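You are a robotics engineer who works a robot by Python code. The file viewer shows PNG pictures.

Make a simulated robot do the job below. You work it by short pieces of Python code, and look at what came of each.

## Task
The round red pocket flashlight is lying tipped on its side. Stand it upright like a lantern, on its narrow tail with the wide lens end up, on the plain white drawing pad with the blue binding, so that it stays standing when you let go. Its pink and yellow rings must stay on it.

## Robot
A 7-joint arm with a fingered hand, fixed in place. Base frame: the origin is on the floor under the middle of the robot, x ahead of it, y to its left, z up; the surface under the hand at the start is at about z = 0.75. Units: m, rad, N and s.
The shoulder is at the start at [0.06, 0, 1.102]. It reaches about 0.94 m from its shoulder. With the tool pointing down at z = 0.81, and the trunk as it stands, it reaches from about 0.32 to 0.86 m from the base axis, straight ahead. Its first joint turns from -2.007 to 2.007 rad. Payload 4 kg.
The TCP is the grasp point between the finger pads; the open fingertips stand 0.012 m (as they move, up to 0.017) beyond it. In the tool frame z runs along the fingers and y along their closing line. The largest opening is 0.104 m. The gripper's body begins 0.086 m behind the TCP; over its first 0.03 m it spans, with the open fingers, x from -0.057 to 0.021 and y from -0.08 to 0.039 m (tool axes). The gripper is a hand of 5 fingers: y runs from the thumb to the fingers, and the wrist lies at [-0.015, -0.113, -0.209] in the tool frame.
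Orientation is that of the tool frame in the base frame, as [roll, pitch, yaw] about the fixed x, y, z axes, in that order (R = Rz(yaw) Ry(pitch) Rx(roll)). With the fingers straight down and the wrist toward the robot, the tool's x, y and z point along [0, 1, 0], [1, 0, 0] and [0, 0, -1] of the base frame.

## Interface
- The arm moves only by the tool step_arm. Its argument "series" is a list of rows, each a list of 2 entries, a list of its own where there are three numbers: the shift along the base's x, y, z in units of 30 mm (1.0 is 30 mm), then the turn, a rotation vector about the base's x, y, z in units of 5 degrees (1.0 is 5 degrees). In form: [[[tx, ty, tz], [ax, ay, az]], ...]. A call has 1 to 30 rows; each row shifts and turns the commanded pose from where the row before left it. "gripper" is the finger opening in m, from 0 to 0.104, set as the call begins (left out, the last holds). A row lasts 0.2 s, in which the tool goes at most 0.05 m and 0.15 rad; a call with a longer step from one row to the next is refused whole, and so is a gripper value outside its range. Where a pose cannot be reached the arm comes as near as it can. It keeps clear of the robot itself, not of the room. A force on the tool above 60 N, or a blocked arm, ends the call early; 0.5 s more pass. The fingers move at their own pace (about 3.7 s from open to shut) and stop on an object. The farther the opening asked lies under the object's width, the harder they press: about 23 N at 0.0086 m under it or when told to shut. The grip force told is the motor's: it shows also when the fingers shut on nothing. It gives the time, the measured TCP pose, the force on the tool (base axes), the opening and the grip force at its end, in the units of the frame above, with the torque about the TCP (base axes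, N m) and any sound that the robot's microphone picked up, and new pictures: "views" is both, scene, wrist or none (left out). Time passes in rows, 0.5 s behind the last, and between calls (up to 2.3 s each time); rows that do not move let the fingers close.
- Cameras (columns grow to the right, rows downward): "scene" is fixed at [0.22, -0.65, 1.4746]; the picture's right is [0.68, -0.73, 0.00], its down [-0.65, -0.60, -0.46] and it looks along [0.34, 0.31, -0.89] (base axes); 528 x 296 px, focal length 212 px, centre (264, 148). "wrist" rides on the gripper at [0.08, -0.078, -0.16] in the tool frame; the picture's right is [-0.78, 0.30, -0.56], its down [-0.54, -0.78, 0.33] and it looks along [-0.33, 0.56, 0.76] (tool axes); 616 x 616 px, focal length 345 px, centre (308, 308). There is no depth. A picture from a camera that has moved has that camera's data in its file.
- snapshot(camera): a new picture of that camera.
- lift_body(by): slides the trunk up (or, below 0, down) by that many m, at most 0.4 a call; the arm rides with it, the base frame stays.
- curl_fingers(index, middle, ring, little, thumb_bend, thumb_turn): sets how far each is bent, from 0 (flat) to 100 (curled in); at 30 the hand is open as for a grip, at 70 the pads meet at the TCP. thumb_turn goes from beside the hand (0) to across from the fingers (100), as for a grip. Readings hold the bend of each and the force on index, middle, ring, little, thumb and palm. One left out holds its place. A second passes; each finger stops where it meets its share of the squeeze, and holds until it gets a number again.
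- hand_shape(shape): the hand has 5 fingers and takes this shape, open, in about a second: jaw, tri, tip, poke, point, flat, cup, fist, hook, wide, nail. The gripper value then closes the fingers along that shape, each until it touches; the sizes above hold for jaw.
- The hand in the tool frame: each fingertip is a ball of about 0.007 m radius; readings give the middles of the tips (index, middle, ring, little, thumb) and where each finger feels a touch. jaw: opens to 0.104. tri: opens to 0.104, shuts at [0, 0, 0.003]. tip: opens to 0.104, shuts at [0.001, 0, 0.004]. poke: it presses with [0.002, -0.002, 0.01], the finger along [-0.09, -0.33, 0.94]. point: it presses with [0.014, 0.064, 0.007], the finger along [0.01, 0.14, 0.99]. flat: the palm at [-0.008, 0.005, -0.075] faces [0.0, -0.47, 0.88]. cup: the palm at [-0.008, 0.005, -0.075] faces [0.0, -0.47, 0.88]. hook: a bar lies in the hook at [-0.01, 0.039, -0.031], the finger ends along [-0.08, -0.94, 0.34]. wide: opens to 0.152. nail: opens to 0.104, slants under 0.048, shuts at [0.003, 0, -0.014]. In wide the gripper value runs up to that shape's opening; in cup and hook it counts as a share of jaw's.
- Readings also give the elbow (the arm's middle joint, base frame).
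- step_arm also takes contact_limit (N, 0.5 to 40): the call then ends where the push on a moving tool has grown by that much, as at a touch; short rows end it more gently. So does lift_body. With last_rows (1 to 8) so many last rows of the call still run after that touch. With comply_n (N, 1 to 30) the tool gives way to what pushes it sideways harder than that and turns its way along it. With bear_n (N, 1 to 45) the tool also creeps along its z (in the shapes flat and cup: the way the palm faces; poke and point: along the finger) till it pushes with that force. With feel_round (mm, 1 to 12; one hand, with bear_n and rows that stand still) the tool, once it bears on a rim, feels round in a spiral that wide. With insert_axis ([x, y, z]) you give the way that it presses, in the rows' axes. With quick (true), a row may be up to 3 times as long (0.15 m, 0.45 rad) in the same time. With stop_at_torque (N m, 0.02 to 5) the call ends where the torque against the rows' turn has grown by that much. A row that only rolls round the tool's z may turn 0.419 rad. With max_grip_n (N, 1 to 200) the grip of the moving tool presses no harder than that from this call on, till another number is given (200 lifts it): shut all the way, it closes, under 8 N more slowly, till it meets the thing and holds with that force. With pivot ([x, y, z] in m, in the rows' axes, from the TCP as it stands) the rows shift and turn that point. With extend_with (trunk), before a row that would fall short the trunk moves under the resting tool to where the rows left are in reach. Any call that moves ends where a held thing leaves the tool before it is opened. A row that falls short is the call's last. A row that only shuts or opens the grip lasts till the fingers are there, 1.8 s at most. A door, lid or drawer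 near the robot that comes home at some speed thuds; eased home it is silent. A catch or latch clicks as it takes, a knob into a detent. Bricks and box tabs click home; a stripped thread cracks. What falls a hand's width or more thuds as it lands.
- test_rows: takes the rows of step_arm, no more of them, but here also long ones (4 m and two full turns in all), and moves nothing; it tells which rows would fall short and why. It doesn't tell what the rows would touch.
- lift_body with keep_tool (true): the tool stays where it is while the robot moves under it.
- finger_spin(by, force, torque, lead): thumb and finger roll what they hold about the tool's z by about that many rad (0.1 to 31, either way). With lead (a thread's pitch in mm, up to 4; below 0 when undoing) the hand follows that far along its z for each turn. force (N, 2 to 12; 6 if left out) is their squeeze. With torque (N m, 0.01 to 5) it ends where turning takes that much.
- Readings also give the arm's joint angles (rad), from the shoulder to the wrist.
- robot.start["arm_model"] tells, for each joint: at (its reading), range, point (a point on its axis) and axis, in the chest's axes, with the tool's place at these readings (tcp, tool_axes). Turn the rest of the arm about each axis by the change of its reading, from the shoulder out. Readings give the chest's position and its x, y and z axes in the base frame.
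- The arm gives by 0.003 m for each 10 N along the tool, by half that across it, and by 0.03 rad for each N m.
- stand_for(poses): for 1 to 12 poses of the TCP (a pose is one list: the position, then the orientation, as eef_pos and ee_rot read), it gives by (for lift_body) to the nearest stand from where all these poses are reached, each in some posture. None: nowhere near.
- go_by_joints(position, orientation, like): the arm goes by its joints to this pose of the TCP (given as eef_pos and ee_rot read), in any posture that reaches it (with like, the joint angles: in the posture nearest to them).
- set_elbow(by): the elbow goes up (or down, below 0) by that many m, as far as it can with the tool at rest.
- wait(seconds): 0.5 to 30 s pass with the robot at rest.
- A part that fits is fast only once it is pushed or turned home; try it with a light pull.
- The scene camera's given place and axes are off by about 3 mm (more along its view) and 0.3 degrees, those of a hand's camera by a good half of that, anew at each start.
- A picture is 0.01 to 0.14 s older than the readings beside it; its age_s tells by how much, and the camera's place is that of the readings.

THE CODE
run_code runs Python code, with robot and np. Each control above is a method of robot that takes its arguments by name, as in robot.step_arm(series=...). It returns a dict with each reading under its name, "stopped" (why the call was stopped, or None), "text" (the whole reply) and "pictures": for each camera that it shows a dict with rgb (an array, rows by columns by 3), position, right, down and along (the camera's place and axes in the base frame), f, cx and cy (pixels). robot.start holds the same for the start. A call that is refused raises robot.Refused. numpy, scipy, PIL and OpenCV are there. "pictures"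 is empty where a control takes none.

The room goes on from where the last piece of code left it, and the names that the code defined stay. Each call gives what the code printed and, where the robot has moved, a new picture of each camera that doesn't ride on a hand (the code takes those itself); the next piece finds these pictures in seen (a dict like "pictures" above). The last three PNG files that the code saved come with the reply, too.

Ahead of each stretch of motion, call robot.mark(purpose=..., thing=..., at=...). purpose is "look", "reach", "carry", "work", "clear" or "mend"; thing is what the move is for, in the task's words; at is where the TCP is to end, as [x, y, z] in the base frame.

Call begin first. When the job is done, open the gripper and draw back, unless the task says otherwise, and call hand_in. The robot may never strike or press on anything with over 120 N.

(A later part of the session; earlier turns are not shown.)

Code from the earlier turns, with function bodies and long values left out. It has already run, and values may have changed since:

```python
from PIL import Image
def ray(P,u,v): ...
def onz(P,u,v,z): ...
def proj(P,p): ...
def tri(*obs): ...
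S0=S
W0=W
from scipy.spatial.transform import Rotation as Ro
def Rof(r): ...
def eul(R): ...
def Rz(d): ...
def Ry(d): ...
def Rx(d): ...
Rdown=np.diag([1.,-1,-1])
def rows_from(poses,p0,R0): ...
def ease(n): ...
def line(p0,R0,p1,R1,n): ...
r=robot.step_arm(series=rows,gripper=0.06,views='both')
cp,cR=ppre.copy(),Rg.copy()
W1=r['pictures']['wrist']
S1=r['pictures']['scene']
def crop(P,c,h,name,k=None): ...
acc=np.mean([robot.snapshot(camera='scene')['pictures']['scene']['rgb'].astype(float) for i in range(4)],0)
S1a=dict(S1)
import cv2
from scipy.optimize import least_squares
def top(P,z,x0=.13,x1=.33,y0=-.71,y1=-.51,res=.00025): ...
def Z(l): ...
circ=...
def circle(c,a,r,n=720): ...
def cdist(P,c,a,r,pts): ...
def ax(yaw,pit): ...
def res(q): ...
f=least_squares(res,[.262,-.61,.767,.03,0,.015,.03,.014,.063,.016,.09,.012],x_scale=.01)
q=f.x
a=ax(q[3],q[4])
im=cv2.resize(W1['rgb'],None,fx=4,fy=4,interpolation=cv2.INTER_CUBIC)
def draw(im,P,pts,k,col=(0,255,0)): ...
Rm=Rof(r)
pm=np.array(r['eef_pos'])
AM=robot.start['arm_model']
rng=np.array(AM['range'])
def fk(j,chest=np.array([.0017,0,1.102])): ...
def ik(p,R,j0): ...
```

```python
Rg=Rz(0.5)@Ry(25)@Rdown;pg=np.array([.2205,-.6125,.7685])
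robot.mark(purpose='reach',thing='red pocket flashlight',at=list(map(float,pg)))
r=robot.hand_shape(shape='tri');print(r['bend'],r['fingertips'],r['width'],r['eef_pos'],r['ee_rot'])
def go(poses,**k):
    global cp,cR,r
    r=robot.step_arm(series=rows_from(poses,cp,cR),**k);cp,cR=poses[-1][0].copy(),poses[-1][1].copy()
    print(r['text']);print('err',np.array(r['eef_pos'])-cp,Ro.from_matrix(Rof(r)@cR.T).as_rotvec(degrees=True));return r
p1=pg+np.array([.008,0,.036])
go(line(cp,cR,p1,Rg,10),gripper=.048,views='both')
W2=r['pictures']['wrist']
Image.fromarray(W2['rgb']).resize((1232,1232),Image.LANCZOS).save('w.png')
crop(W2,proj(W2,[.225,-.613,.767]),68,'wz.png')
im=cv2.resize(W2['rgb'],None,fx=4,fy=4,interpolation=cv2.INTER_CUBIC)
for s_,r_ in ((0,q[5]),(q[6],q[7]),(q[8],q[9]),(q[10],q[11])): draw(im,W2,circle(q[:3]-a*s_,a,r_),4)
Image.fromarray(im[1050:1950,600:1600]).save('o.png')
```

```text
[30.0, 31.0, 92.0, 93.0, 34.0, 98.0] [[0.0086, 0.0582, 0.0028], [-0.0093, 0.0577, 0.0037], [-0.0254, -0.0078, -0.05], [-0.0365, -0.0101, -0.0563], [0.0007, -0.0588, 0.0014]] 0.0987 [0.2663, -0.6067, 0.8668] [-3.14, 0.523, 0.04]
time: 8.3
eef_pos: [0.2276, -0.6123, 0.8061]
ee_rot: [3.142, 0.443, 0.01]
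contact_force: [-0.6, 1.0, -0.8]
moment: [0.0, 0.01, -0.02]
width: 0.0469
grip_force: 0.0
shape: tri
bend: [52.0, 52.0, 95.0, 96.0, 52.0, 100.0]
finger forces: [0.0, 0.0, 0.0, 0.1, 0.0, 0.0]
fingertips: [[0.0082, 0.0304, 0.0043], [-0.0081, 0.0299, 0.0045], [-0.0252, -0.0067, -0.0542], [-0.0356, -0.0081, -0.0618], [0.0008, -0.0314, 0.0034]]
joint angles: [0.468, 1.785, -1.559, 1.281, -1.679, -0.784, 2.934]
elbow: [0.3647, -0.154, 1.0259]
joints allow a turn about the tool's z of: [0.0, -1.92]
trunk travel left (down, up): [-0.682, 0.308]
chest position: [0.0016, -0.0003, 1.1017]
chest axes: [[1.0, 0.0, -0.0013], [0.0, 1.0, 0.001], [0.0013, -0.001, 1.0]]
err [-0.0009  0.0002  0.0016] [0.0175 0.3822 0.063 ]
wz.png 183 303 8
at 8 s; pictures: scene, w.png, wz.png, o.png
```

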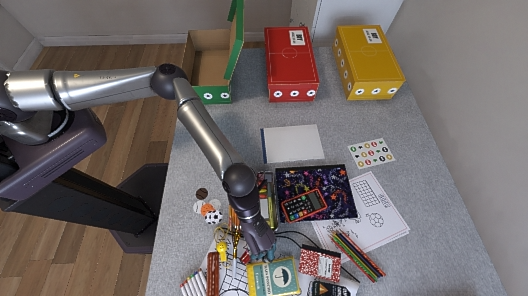

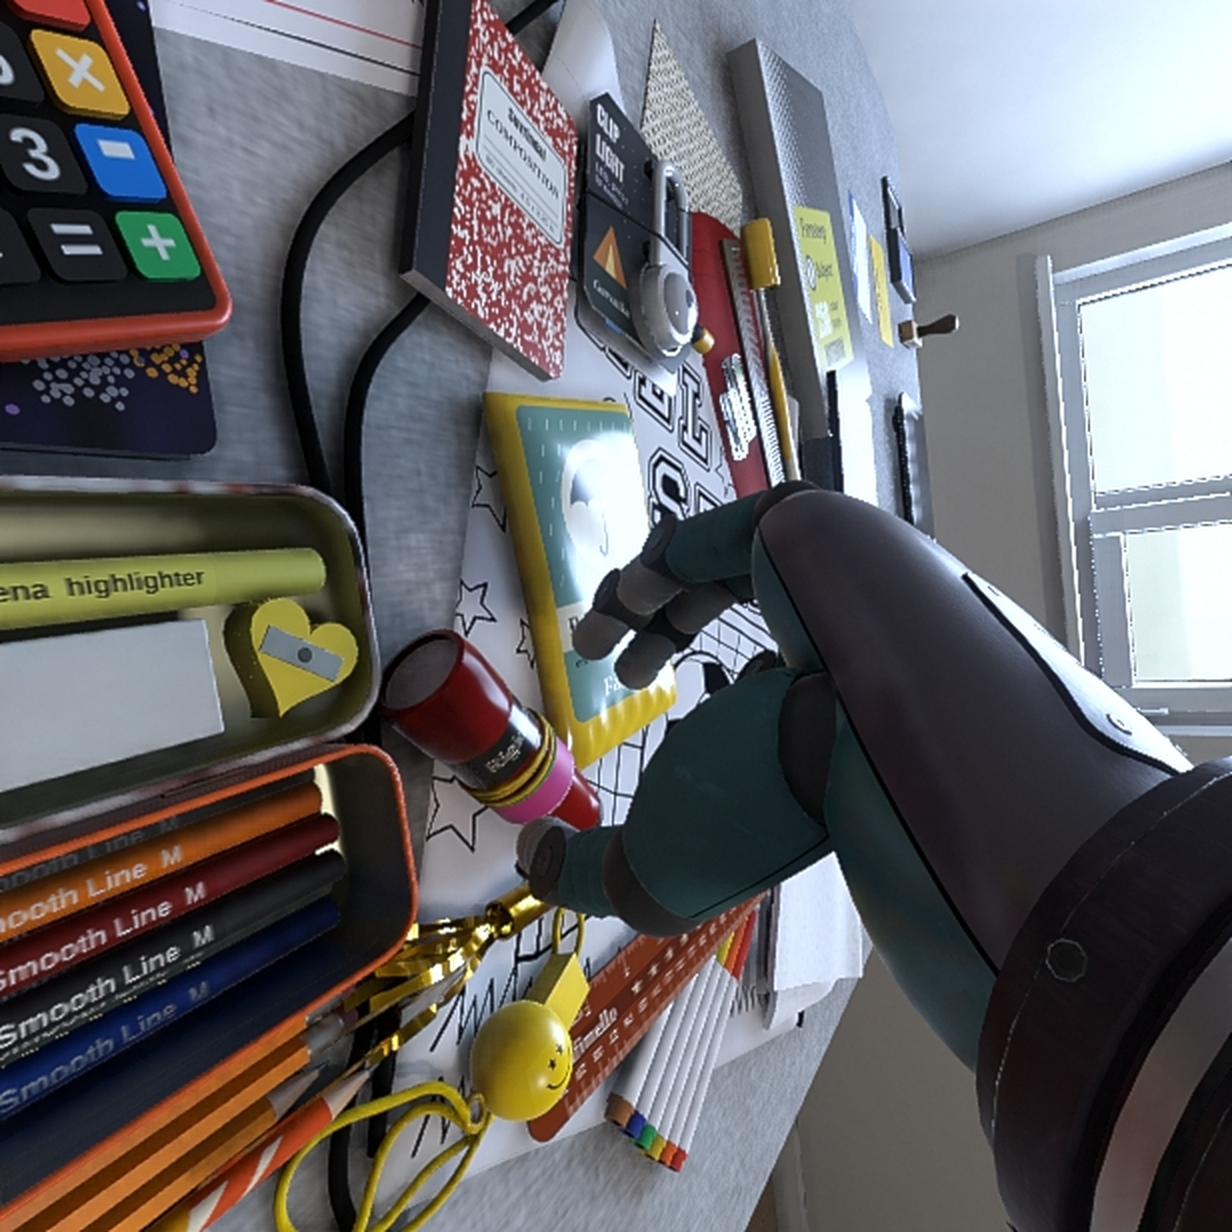

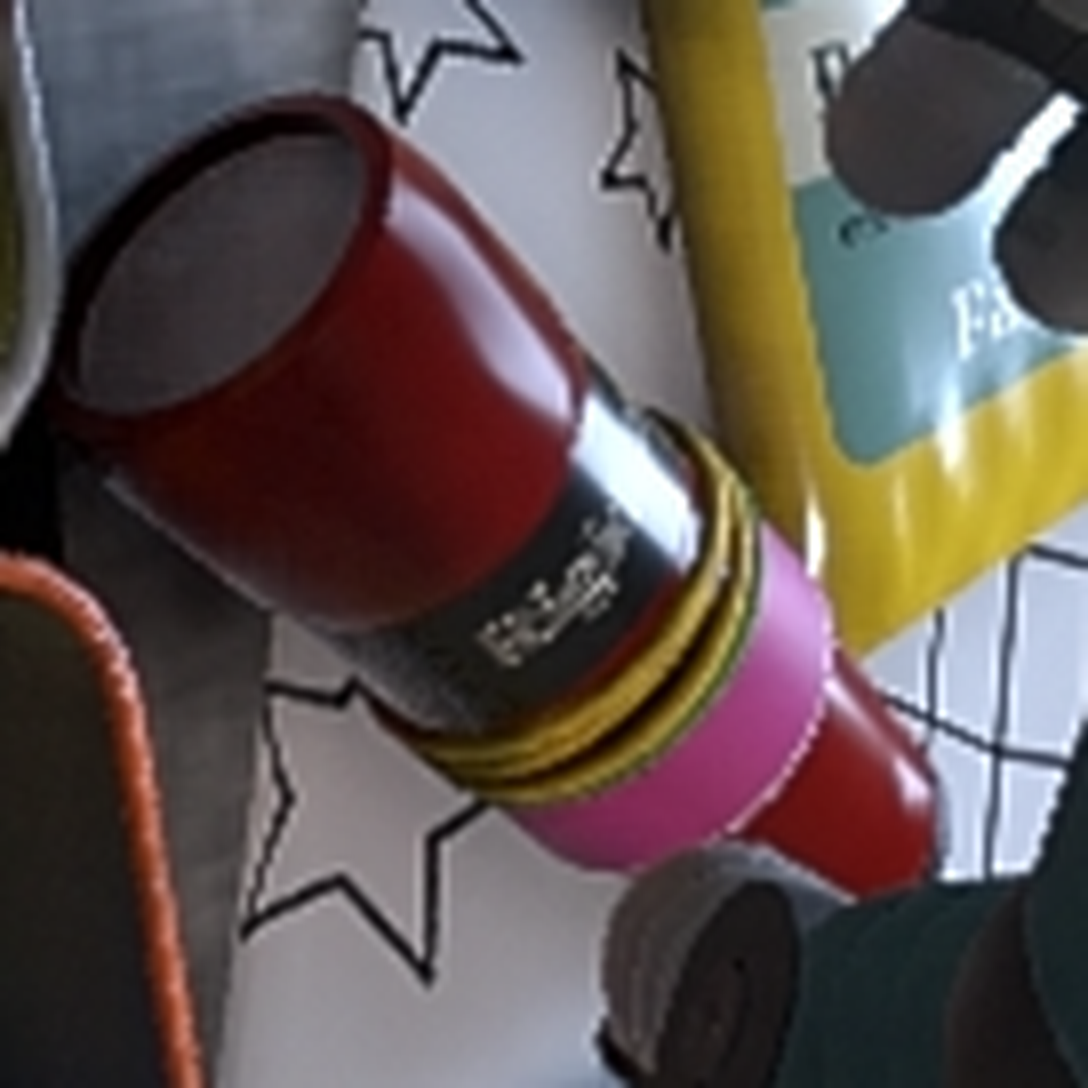

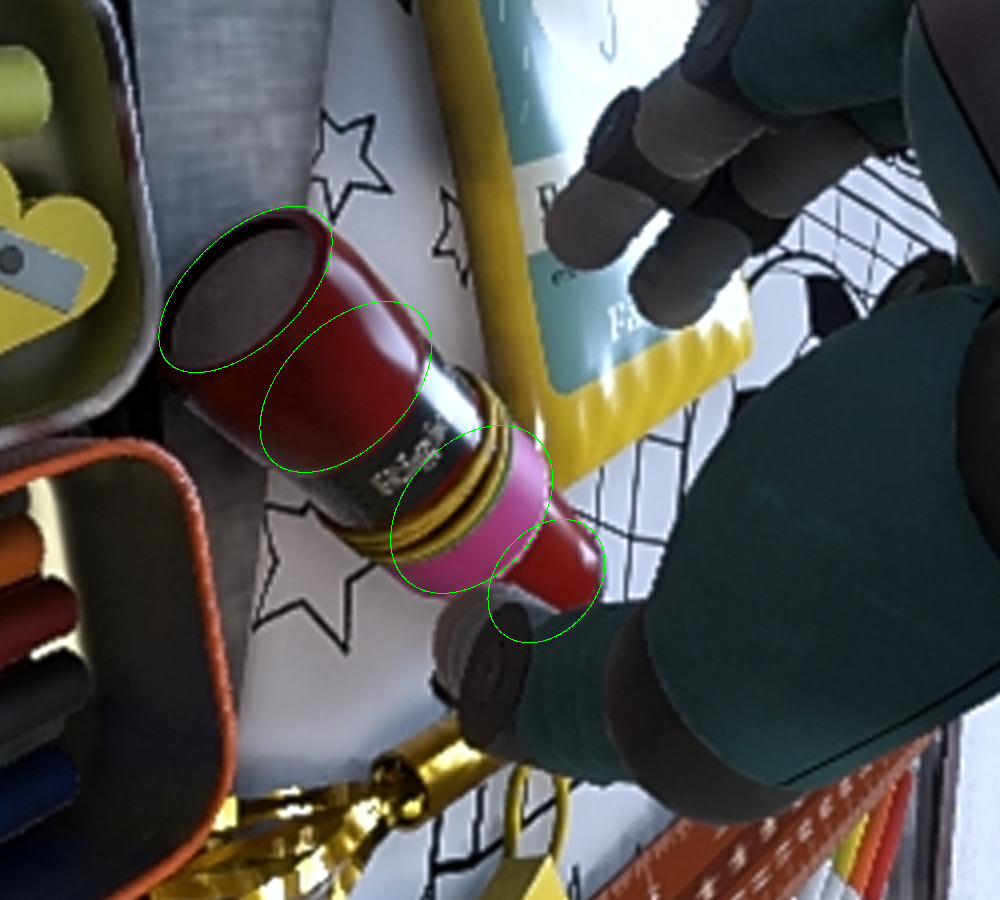

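```python
def Z2(l): return np.array(l)/8+[183,303]
for u,v in (((252,918),(243,938)),((437,975),(428,985)),((468,105),(402,122)),((597,43),(521,58)),((673,162),(603,186))):
    print(tri((W1,*Z(u)),(W2,*Z2(v))))
circ2={'lens':Z2([(50,390),(66,285),(130,185),(220,112),(305,90),(365,115),(390,165),(372,250),(310,335),(230,400),(150,432),(85,430)]),
'blk_top':Z2([(310,628),(380,628),(460,592),(530,525),(575,440),(587,365)]),
'pink_bot':Z2([(570,865),(630,873),(730,828),(790,765),(825,690),(830,615)]),
'tail':Z2([(915,880),(935,845),(937,795)])}
def res2(q):
    c=q[:3];a=ax(q[3],q[4]);o=[]
    for P,C in ((W1,circ),(W2,circ2)):
        o+=[cdist(P,c,a,q[5],C['lens']),cdist(P,c-a*q[6],a,q[7],C['blk_top']),cdist(P,c-a*q[8],a,q[9],C['pink_bot']),cdist(P,c-a*q[10],a,q[11],C['tail'])]
    o.append([(q[3]-.03)/.02,q[4]/.06,((c-a*q[8])[2]-q[9]-.751)/.002])
    return np.concatenate(o)
f=least_squares(res2,q,x_scale=.01);q2=f.x;print(q2,np.abs(f.fun).max());a2=ax(q2[3],q2[4]);print('tail',q2[:3]-a2*q2[10],'pinkbot',q2[:3]-a2*q2[8])
print([pg+Rg@t for t in np.array(r['fingertips'])])
```

```text
(array([ 0.1749, -0.5963,  0.6976]), [array([-0.2, -0. ]), array([0.2, 0. ])])
(array([ 0.1779, -0.5938,  0.7268]), [array([0.1, 0.1]), array([-0.1, -0.1])])
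(array([ 0.2397, -0.6456,  0.7449]), [array([-0.3, -0.1]), array([0.4, 0.1])])
(array([ 0.2358, -0.6554,  0.7505]), [array([-0.3, -0.1]), array([0.4, 0.1])])
(array([ 0.216 , -0.6567,  0.7444]), [array([0., 0.]), array([-0., -0.])])
[ 0.2646 -0.6131  0.7665 -0.0024  0.0381  0.0143  0.0248  0.0151  0.062
  0.0157  0.0891  0.0117] 1.6792878690277384
tail [ 0.1755 -0.6128  0.7631] pinkbot [ 0.2026 -0.6129  0.7642]
[array([ 0.2264, -0.6428,  0.7611]), array([ 0.2115, -0.6425,  0.7678]), array([ 0.2205, -0.6058,  0.8283]), array([ 0.2143, -0.6045,  0.8396]), array([ 0.2195, -0.5811,  0.7651])]
at 8 s; pictures: none, as the robot has not moved
```

```python
pg=np.array([.2205,-.6128,.768])
go(line(cp,cR,pg,Rg,7),contact_limit=6)
if r['stopped'] is None:
    go([(cp,cR)]*3,gripper=0.0,max_grip_n=12,views='wrist')
    W3=r['pictures']['wrist']
    crop(W3,(295,360),90,'wz.png')
```

```text
time: 10.4
eef_pos: [0.2185, -0.6122, 0.7688]
ee_rot: [3.142, 0.443, 0.01]
contact_force: [0.0, 0.2, 1.1]
moment: [-0.01, -0.01, 0.01]
width: 0.0469
grip_force: 0.0
shape: tri
bend: [52.0, 52.0, 95.0, 96.0, 52.0, 100.0]
finger forces: [0.1, 0.0, 0.1, 0.0, 0.0, 0.0]
fingertips: [[0.0082, 0.0304, 0.0043], [-0.0081, 0.0299, 0.0045], [-0.0252, -0.0067, -0.0542], [-0.0356, -0.0081, -0.0618], [0.0008, -0.0314, 0.0034]]
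joint angles: [0.482, 1.84, -1.522, 1.26, -1.651, -0.731, 2.95]
elbow: [0.361, -0.1599, 1.0082]
joints allow a turn about the tool's z of: [0.0, -1.92]
trunk travel left (down, up): [-0.682, 0.308]
chest position: [0.0015, -0.0003, 1.1017]
chest axes: [[1.0, 0.0, -0.0013], [0.0, 1.0, 0.001], [0.0013, -0.001, 1.0]]
err [-0.002   0.0006  0.0008] [0.0175 0.3822 0.063 ]
time: 12.7
eef_pos: [0.2183, -0.6122, 0.7687]
ee_rot: [3.142, 0.443, 0.01]
contact_force: [-0.6, 0.1, 0.5]
mean force: [0.19, 0.09, 0.12]
moment: [0.01, 0.06, -0.02]
width: 0.0266
grip_force: 8.4
shape: tri
bend: [63.0, 61.0, 100.0, 100.0, 58.0, 100.0]
finger forces: [4.2, 4.4, 0.0, 0.0, 7.9, 0.0]
fingertips: [[0.0075, 0.0182, 0.0018], [-0.0088, 0.0191, 0.0039], [-0.0242, -0.007, -0.0632], [-0.0367, -0.0061, -0.0676], [-0.0009, -0.0225, 0.003]]
touch: [[0.0066, 0.0132, 0.0029], [-0.0074, 0.0147, 0.0031], -, -, [0.0003, -0.0171, 0.0033]]
joint angles: [0.482, 1.84, -1.522, 1.26, -1.651, -0.731, 2.95]
elbow: [0.361, -0.1599, 1.0082]
joints allow a turn about the tool's z of: [0.0, -1.92]
trunk travel left (down, up): [-0.682, 0.308]
chest position: [0.0015, -0.0003, 1.1017]
chest axes: [[1.0, 0.0, -0.0013], [0.0, 1.0, 0.0011], [0.0013, -0.0011, 1.0]]
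heard: pop
err [-0.0022  0.0006  0.0007] [0.0175 0.3822 0.063 ]
wz.png 205 270 6
at 13 s; pictures: scene, wz.png
```

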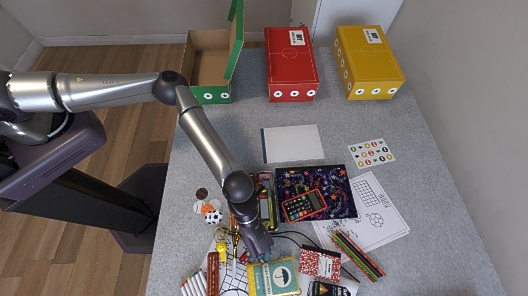

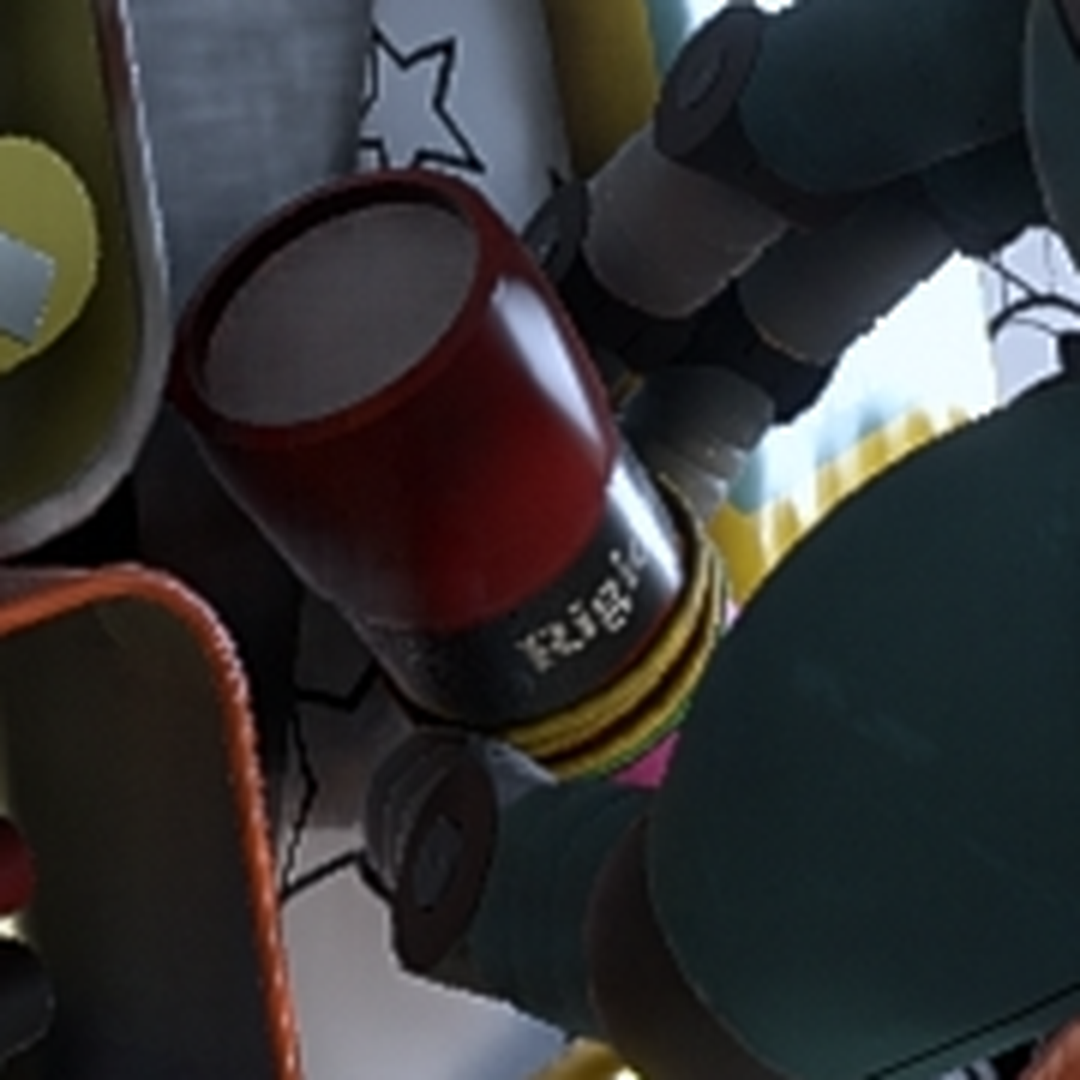

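```python
def snap(cam,n=4):
    L=[robot.snapshot(camera=cam) for i in range(n)];P=dict(L[-1]['pictures'][cam]);P['rgb']=np.mean([l['pictures'][cam]['rgb'].astype(float) for l in L],0).astype(np.uint8);return P,L[-1]
W3,rr=snap('wrist');S3,_=snap('scene');print(rr['text'])
def bright(P,g=.6):
    Q=dict(P);Q['rgb']=(255*(P['rgb']/255.)**g).astype(np.uint8);return Q
crop(bright(W3),(295,360),90,'wz.png');crop(S3,(255,245),35,'sz.png')
im=cv2.resize(bright(W3)['rgb'],None,fx=4,fy=4,interpolation=cv2.INTER_CUBIC)
for s_,r_ in ((0,q2[5]),(q2[6],q2[7]),(q2[8],q2[9]),(q2[10],q2[11])): draw(im,W3,circle(q2[:3]-a2*s_,a2,r_),4)
Image.fromarray(im[1050:1950,600:1600]).save('o.png')
```

```text
taken
wz.png 205 270 6
sz.png 220 210 15
at 13 s; pictures: wz.png, sz.png, o.png
```

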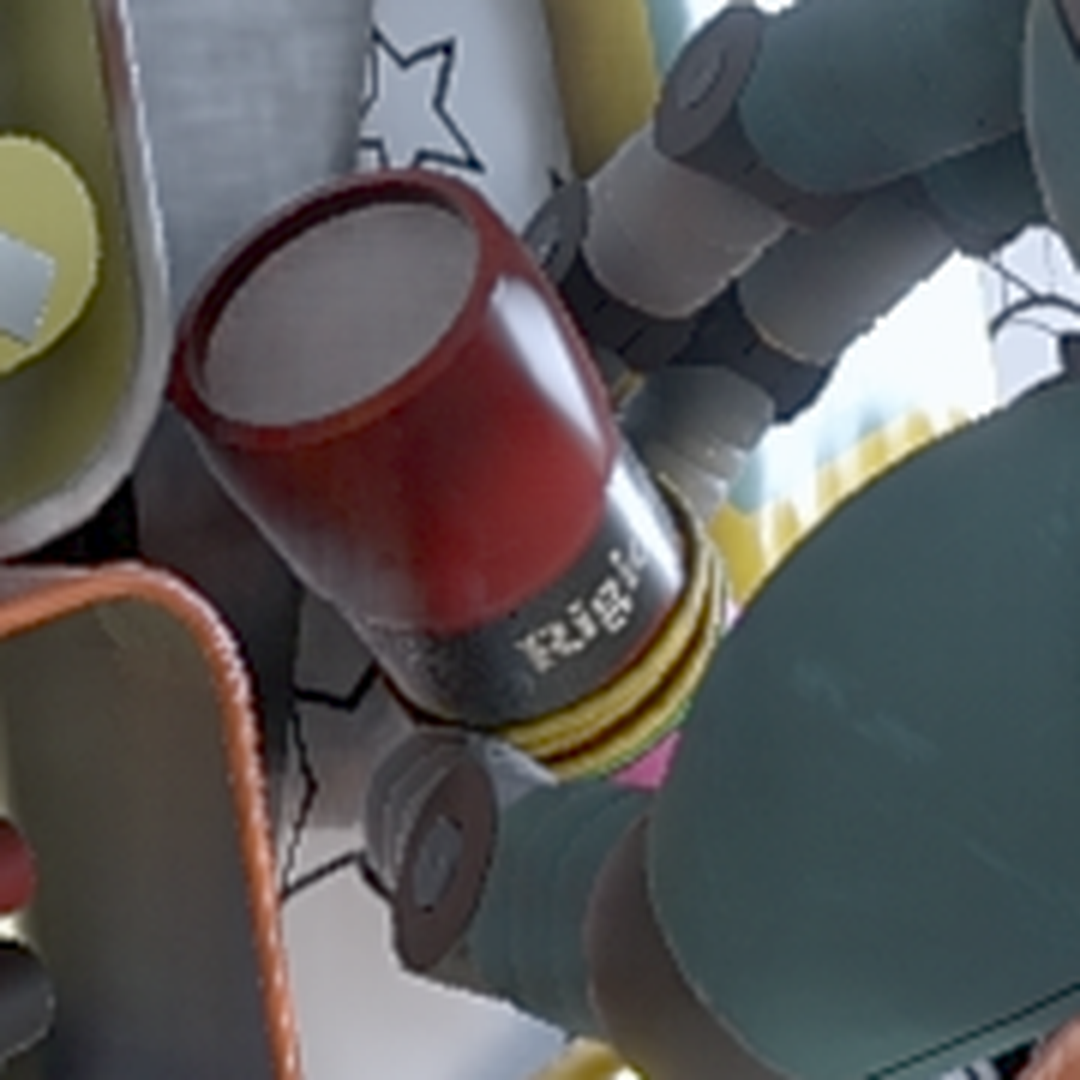

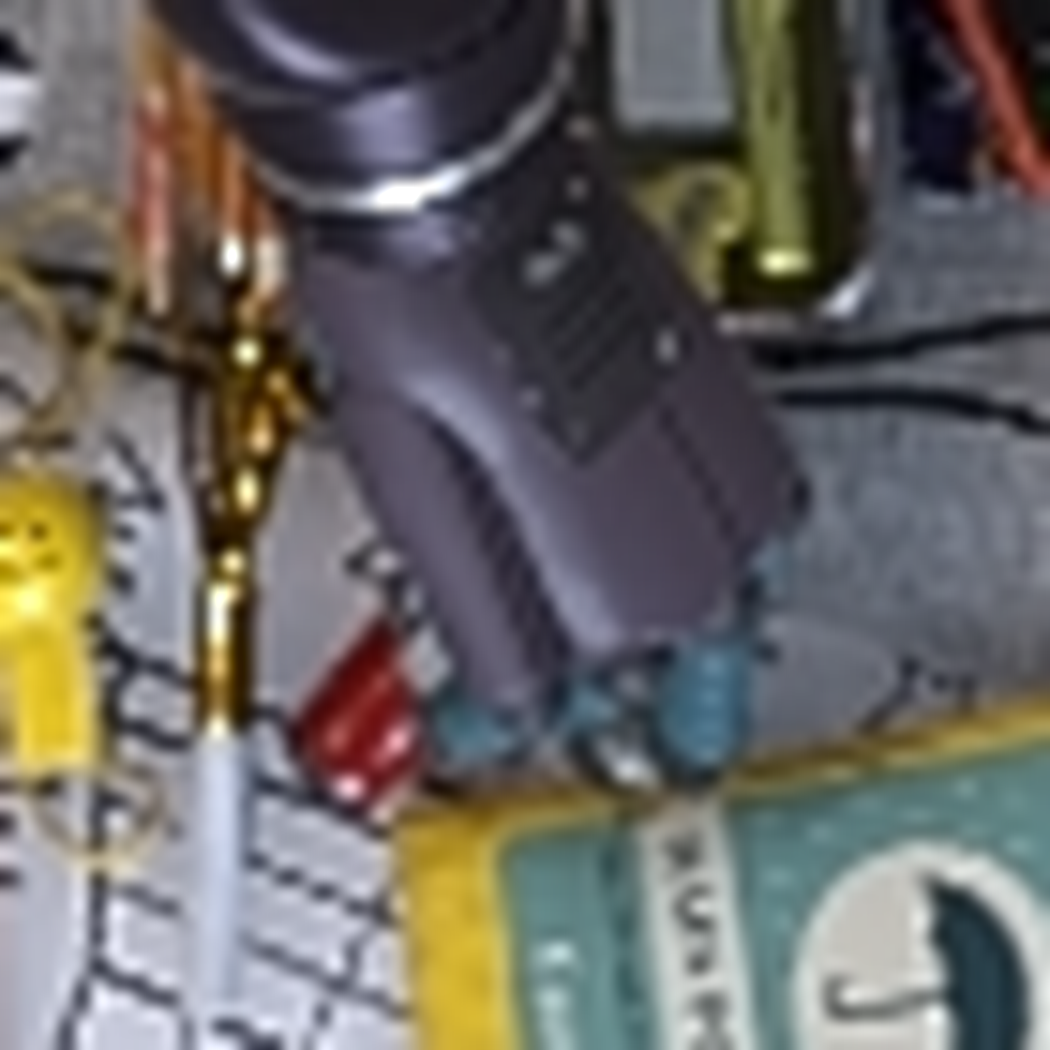

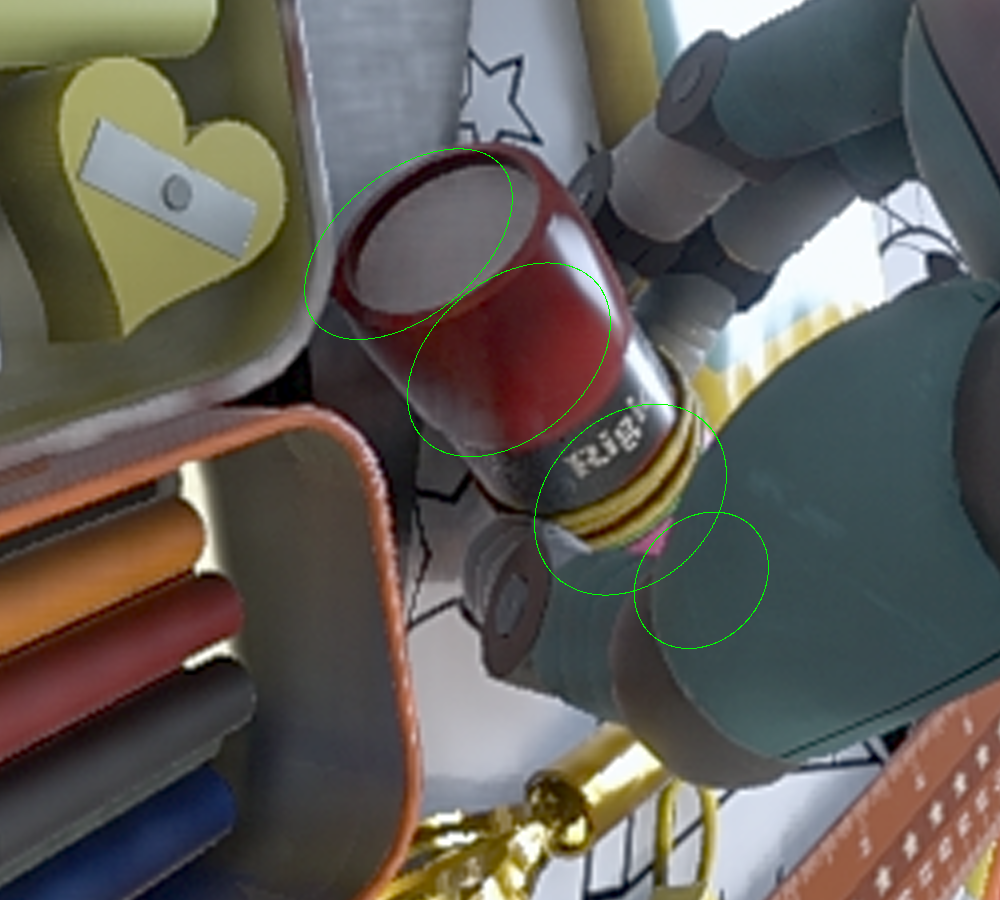

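```python
robot.mark(purpose='carry',thing='red pocket flashlight',at=[.575,-.455,.80])
go(line(cp,cR,cp+[.003,0,.07],cR,7),views='both')
W4,_=snap('wrist');S4,_=snap('scene')
Image.fromarray(bright(W4,.8)['rgb']).resize((1232,1232),Image.LANCZOS).save('w.png')
crop(bright(W4),(295,360),90,'wz.png');crop(S4,(255,245),35,'sz.png')
```

```text
time: 14.6
eef_pos: [0.2219, -0.6132, 0.8393]
ee_rot: [3.142, 0.444, 0.01]
contact_force: [-0.7, -1.3, -0.8]
moment: [0.0, -0.01, 0.02]
width: 0.0249
grip_force: 12.4
shape: tri
bend: [63.0, 61.0, 100.0, 100.0, 59.0, 100.0]
finger forces: [5.5, 6.2, 0.0, 0.1, 10.7, 0.0]
fingertips: [[0.0091, 0.0166, 0.0038], [-0.0088, 0.0191, 0.0039], [-0.0244, -0.0035, -0.0663], [-0.036, -0.0063, -0.0702], [-0.0009, -0.0225, 0.003]]
touch: [[0.0055, 0.013, 0.0034], [-0.0071, 0.0144, 0.003], -, -, [0.0002, -0.0168, 0.0024]]
joint angles: [0.464, 1.726, -1.576, 1.318, -1.696, -0.813, 2.883]
elbow: [0.3702, -0.1572, 1.0492]
joints allow a turn about the tool's z of: [0.0, -2.094]
trunk travel left (down, up): [-0.682, 0.308]
chest position: [0.0016, -0.0003, 1.1017]
chest axes: [[1.0, 0.0, -0.0014], [0.0, 1.0, 0.0011], [0.0014, -0.0011, 1.0]]
heard: snap
err [-0.0016 -0.0004  0.0013] [0.017  0.4395 0.063 ]
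wz.png 205 270 6
sz.png 220 210 15
at 15 s; pictures: scene, w.png, wz.png, sz.png
```

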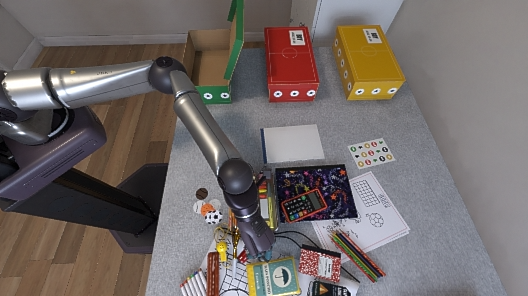

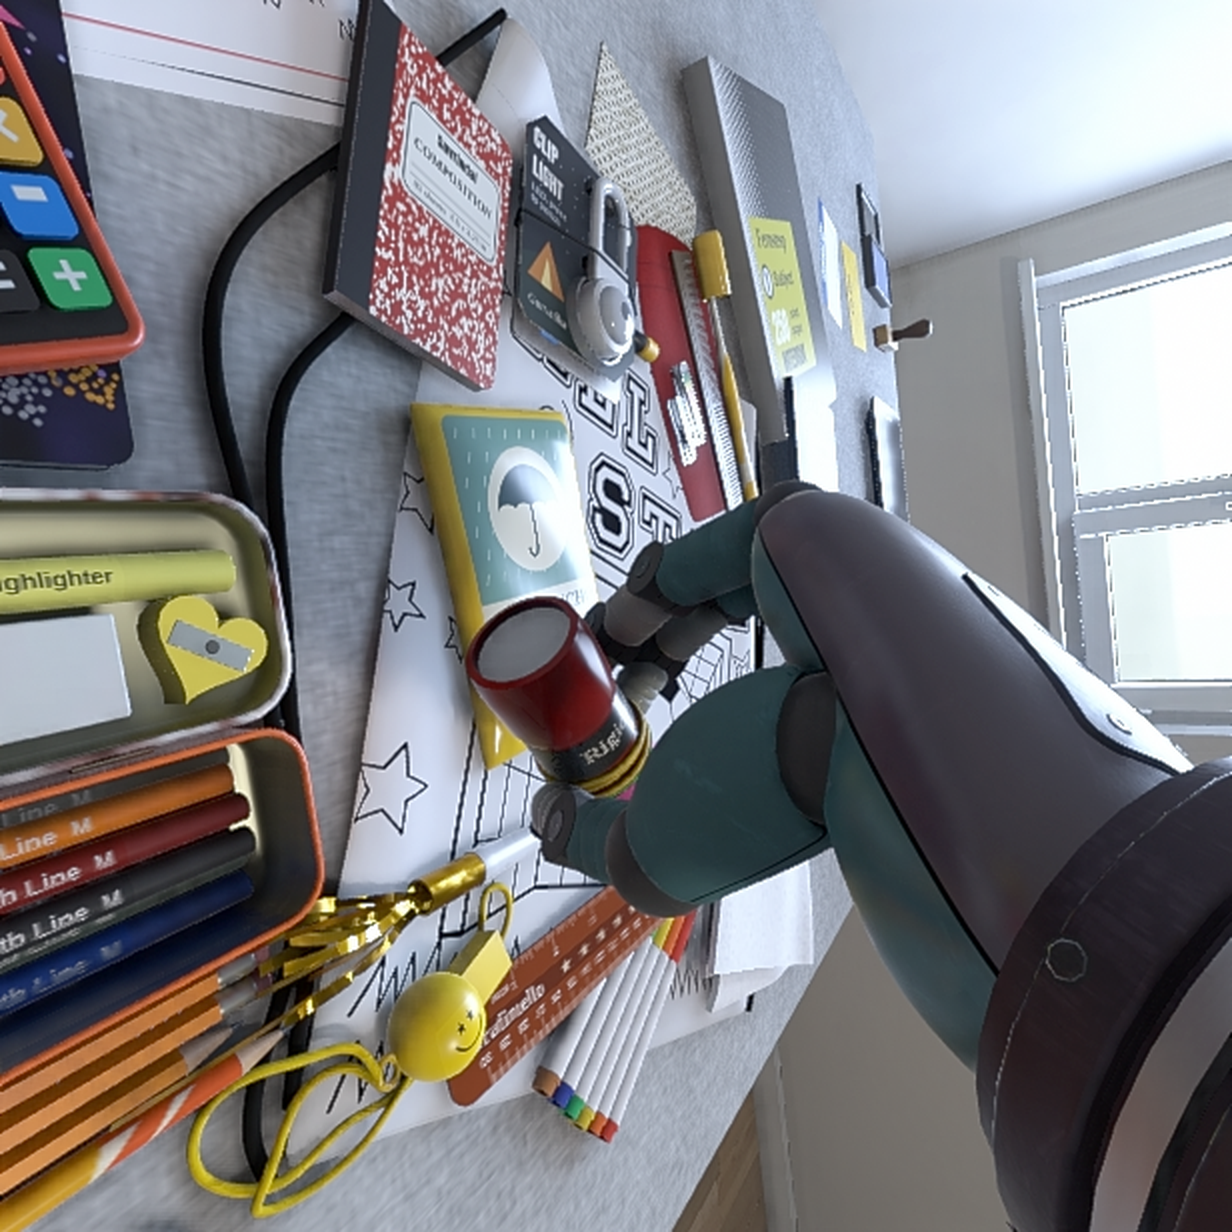

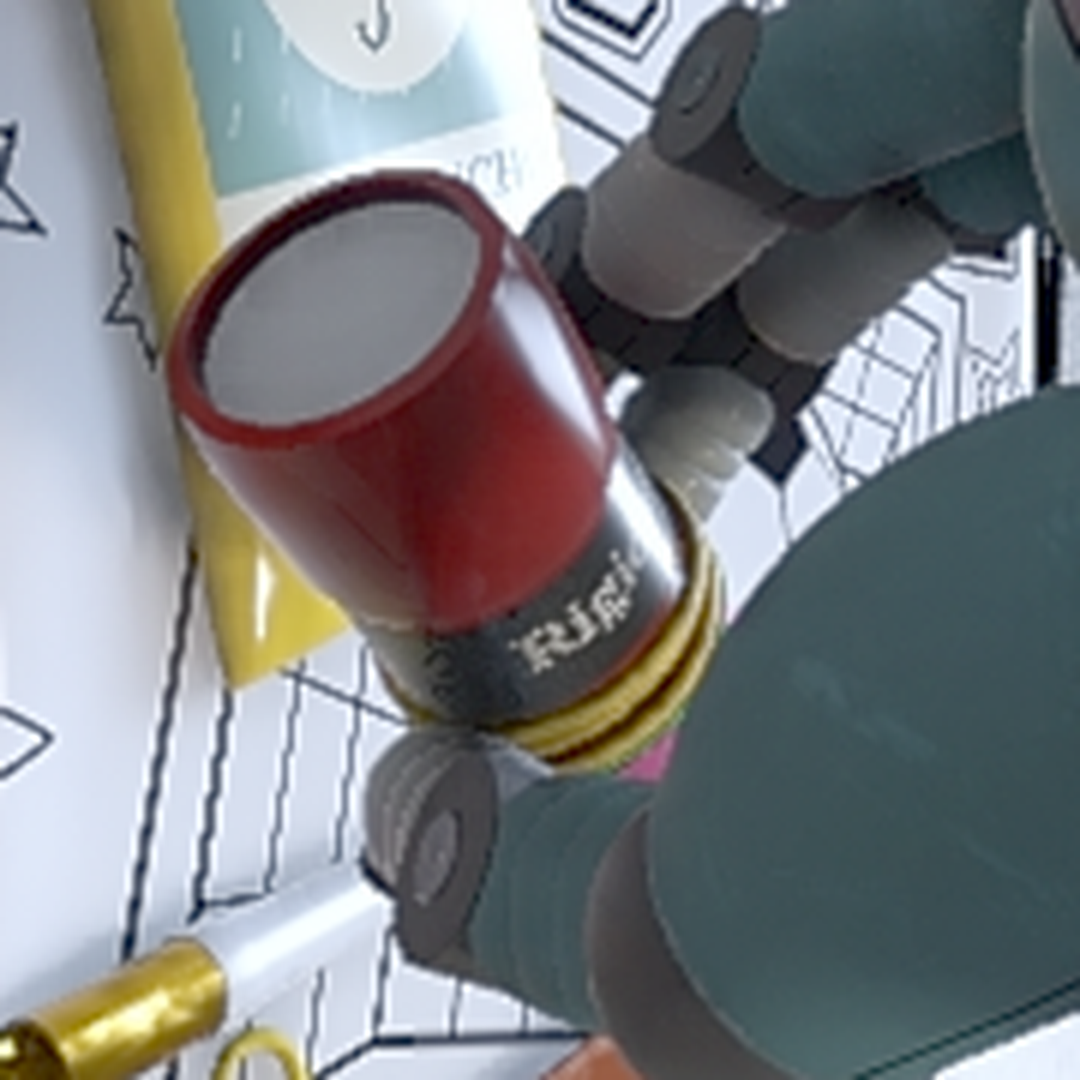

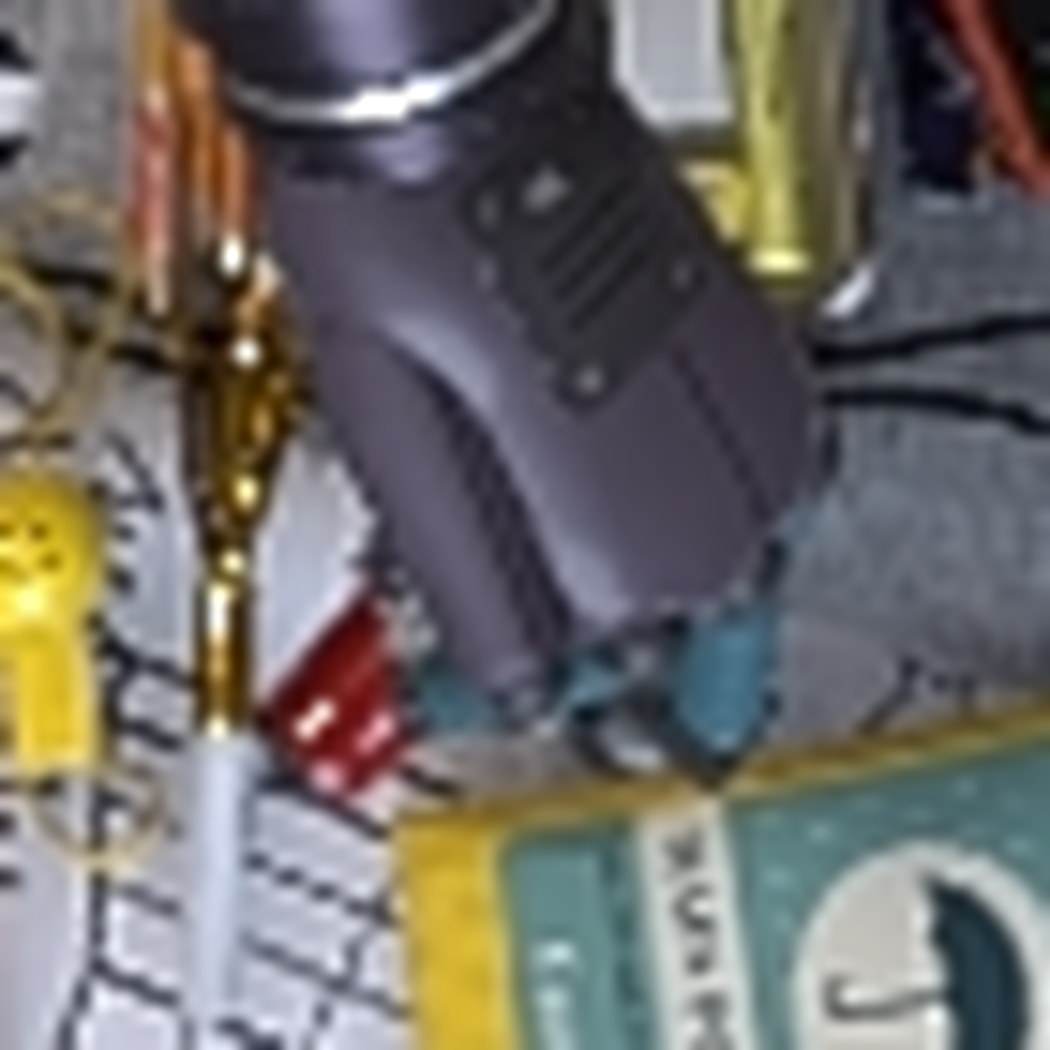

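```python
def Z4(l): return np.array(l)/6+[205,270]
circ4={'lens':Z4([(168,375),(185,300),(245,230),(330,182),(405,168),(470,185),(503,235),(490,305),(435,375),(360,425),(270,447),(200,430)]),
'blk_top':Z4([(360,620),(420,631),(480,622),(540,590),(585,540),(610,480)]),
'blk_bot':Z4([(440,718),(500,720),(570,699),(630,657),(675,603)])}
circ['blk_bot']=Z([(440,722),(500,731),(570,706),(650,650),(715,575),(733,525)])
circ2['blk_bot']=Z2([(410,725),(470,733),(540,705),(620,640),(680,570),(700,520)])
def res3(x):
    q=x[:12];o=[]
    for P,C,c,a in ((W1,circ,q[:3],ax(q[3],q[4])),(W2,circ2,q[:3]+x[19:22],ax(q[3],q[4])),(W4,circ4,x[14:17],ax(x[17],x[18]))):
        for k,s_,r_ in (('lens',0,q[5]),('blk_top',q[6],q[7]),('pink_bot',q[8],q[9]),('tail',q[10],q[11]),('blk_bot',x[12],x[13])):
            if k in C:o.append(cdist(P,c-a*s_,a,r_,C[k])*2)
    o.append([(q[3]-.03)/.015,q[4]/.04,((q[:3]-ax(q[3],q[4])*q[8])[2]-q[9]-.751)/.001]);o.append(x[19:22]/.001)
    return np.concatenate(o)
f=least_squares(res3,np.r_[q2,.038,.014,.268,-.614,.84,0,.1,0,0,0],x_scale=.01);x=f.x;print(x,np.abs(f.fun).max())
sd=np.sqrt(np.diag(np.linalg.inv(f.jac.T@f.jac)));print(sd)
Rm=Rof(r);pm=np.array(r['eef_pos']);a4=ax(x[17],x[18]);aT=Rm.T@a4;lensT=Rm.T@(x[14:17]-pm);tailT=lensT-aT*x[10]
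print('deg',np.degrees(x[[3,4,17,18]]),'aT',aT,'lensT',lensT,'tailT',tailT,'at x=0',lensT-aT*lensT[0]/aT[0])
im=cv2.resize(bright(W4)['rgb'],None,fx=6,fy=6,interpolation=cv2.INTER_CUBIC)
shape=((0,x[5]),(x[6],x[7]),(x[12],x[13]),(x[8],x[9]),(x[10],x[11]))
for s_,r_ in shape: draw(im,W4,circle(x[14:17]-a4*s_,a4,r_),6)
Image.fromarray(im[1620:2700,1230:2310]).save('o.png')
ims=[]
for P,c,a_ in ((S1a,x[:3],ax(x[3],x[4])),(S4,x[14:17],a4)):
    im=cv2.resize(P['rgb'],None,fx=15,fy=15,interpolation=cv2.INTER_CUBIC)
    for s_,r_ in shape: draw(im,P,circle(c-a_*s_,a_,r_),15)
    ims.append(im[225*15:275*15,230*15:280*15])
Image.fromarray(np.hstack(ims)).save('t.png')
```

```text
[ 0.266  -0.6127  0.7688 -0.005   0.038   0.0142  0.0248  0.0146  0.0611
  0.0156  0.0874  0.012   0.0388  0.0153  0.2692 -0.6137  0.8448 -0.0257
  0.1191 -0.      0.0009 -0.0004] 2.335683127587752
[0.0008 0.0005 0.0011 0.0046 0.0081 0.0001 0.0004 0.0003 0.0007 0.0003
 0.0012 0.0007 0.0004 0.0003 0.0007 0.0006 0.0008 0.0082 0.0086 0.0004
 0.0003 0.0005]
deg [-0.2885  2.1748 -1.4708  6.824 ] aT [ 0.845   0.0352 -0.5336] lensT [ 0.0403  0.001  -0.0252] tailT [-0.0335 -0.0021  0.0214] at x=0 [ 0.     -0.0007  0.0002]
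at 15 s; pictures: o.png, t.png
```

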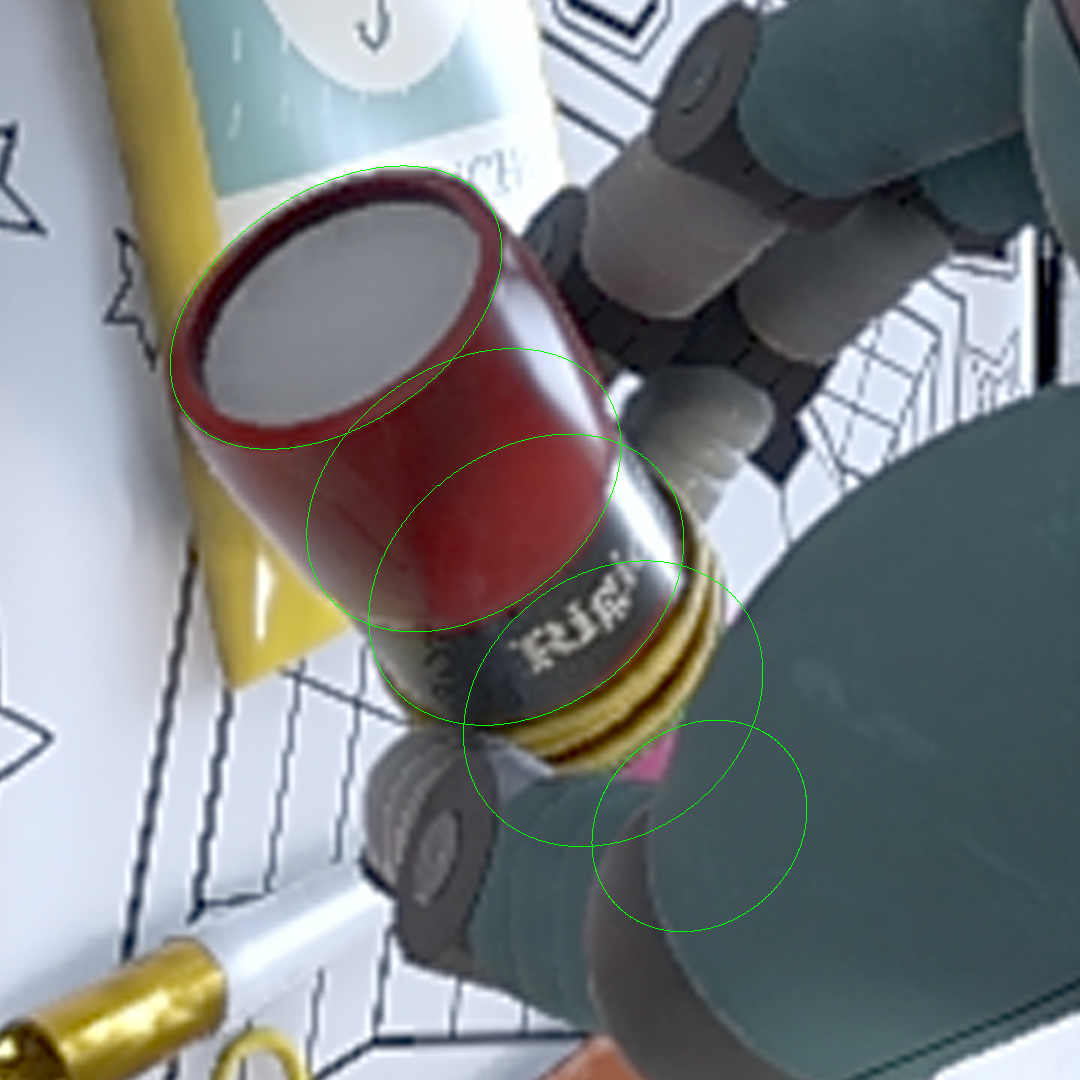

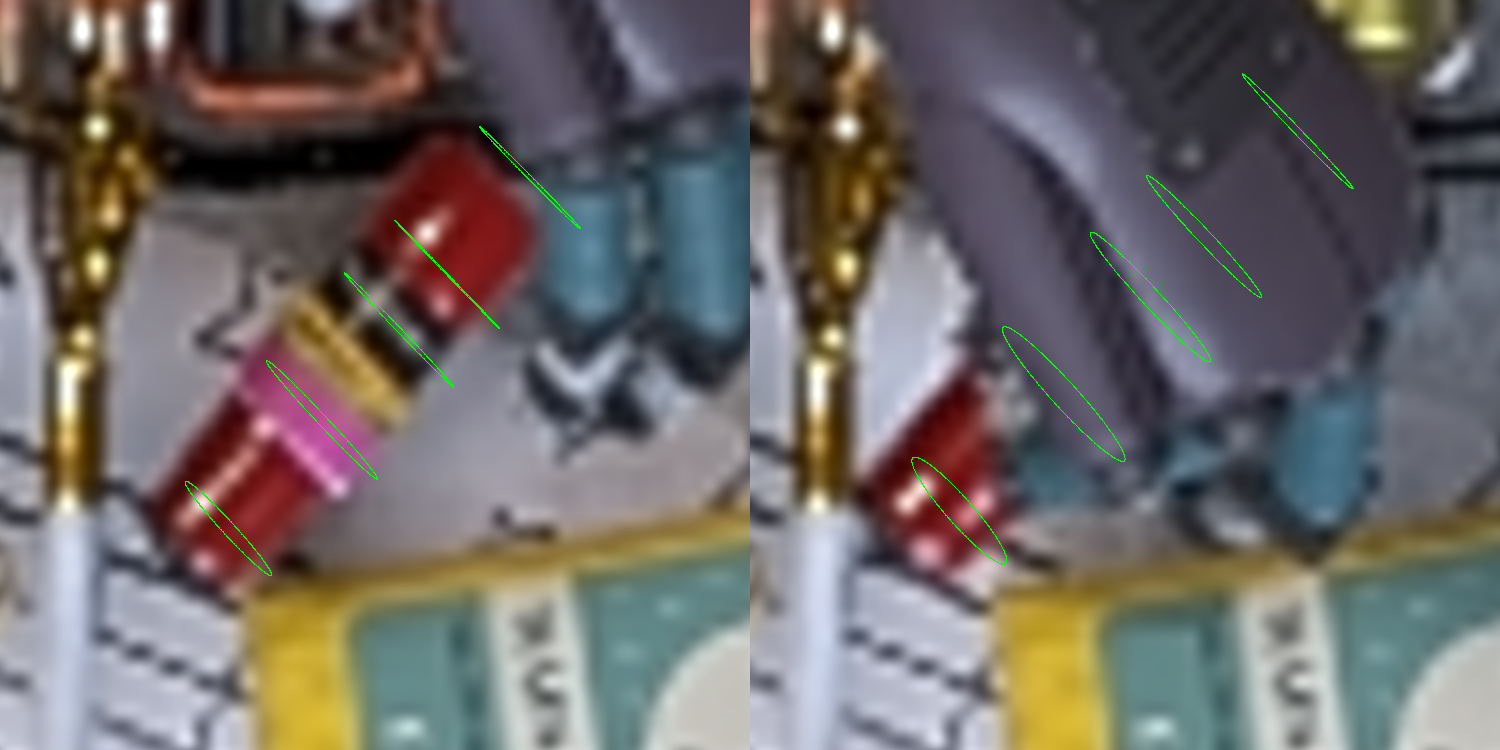

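```python
def upright(Rnom,aT):
    v=Rnom@aT;k=np.cross(v,[0,0,1.]);return Ro.from_rotvec(k/np.linalg.norm(k)*np.arctan2(np.linalg.norm(k),v[2])).as_matrix()@Rnom
Rp=upright(Rz(8)@Ry(32-90)@Rdown,aT);pp=np.array([.58,-.46,.825])
n=22;way=line(cp,cR,pp,Rp,n);way=[(p+[0,0,.04*np.sin(np.pi*s_)],R) for (p,R),s_ in zip(way,ease(n))]
j=np.array(r['joint angles']);el=[]
for p,R in way: j,e=ik(p,R,j);el.append(fk(j)[2][3])
print(j,el[-1],np.min(el,0),np.max(el,0))
t=robot.test_rows(series=rows_from(way,cp,cR))['text'];print(t)
if 'every row is in reach' in t and np.min(el,0)[2]>.99:
    robot.mark(purpose='carry',thing='red pocket flashlight',at=[.58,-.46,.80])
    go(way)
    W5,_=snap('wrist');S5,_=snap('scene')
    Image.fromarray(bright(W5,.8)['rgb']).resize((1232,1232),Image.LANCZOS).save('w.png')
    crop(bright(W5),(295,360),90,'wz.png');crop(S5,proj(S5,pp),35,'sz.png')
```

```text
[ 0.1941  1.5951 -1.0493  1.4571 -0.1935 -0.9297  2.3939] [ 0.404  -0.0673  1.094 ] [ 0.3694 -0.1555  1.0486] [ 0.404  -0.0673  1.1479]
every row is in reach
fingertips at the last pose, as now bent (base frame): [[0.589, -0.475, 0.832], [0.58, -0.479, 0.817], [0.509, -0.464, 0.84], [0.499, -0.464, 0.833], [0.578, -0.437, 0.824]]
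time: 19.5
eef_pos: [0.5782, -0.4582, 0.827]
ee_rot: [3.074, -1.002, 0.191]
contact_force: [0.0, 0.3, -1.0]
moment: [-0.01, 0.03, 0.04]
width: 0.0248
grip_force: 12.3
shape: tri
bend: [63.0, 61.0, 100.0, 100.0, 59.0, 100.0]
finger forces: [5.7, 6.3, 0.1, 0.1, 11.2, 0.0]
fingertips: [[0.0091, 0.0166, 0.0038], [-0.0088, 0.0191, 0.0039], [-0.0244, -0.0035, -0.0663], [-0.036, -0.0063, -0.0702], [0.0014, -0.0232, 0.0035]]
touch: [[0.0068, 0.0125, 0.0033], [-0.007, 0.0153, 0.0023], -, -, [0.0003, -0.0154, 0.0036]]
joint angles: [0.195, 1.573, -1.028, 1.477, -0.197, -0.929, 2.367]
elbow: [0.4035, -0.07, 1.1031]
joints allow a turn about the tool's z of: [0.524, -1.222]
trunk travel left (down, up): [-0.682, 0.308]
chest position: [0.003, 0.0009, 1.1034]
chest axes: [[1.0, 0.0, -0.0018], [0.0, 1.0, 0.0005], [0.0018, -0.0005, 1.0]]
err [-0.0018  0.0018  0.002 ] [-0.103  0.25  -0.335]
wz.png 205 270 6
sz.png 258 99 15
at 19 s; pictures: scene, w.png, wz.png, sz.png
```

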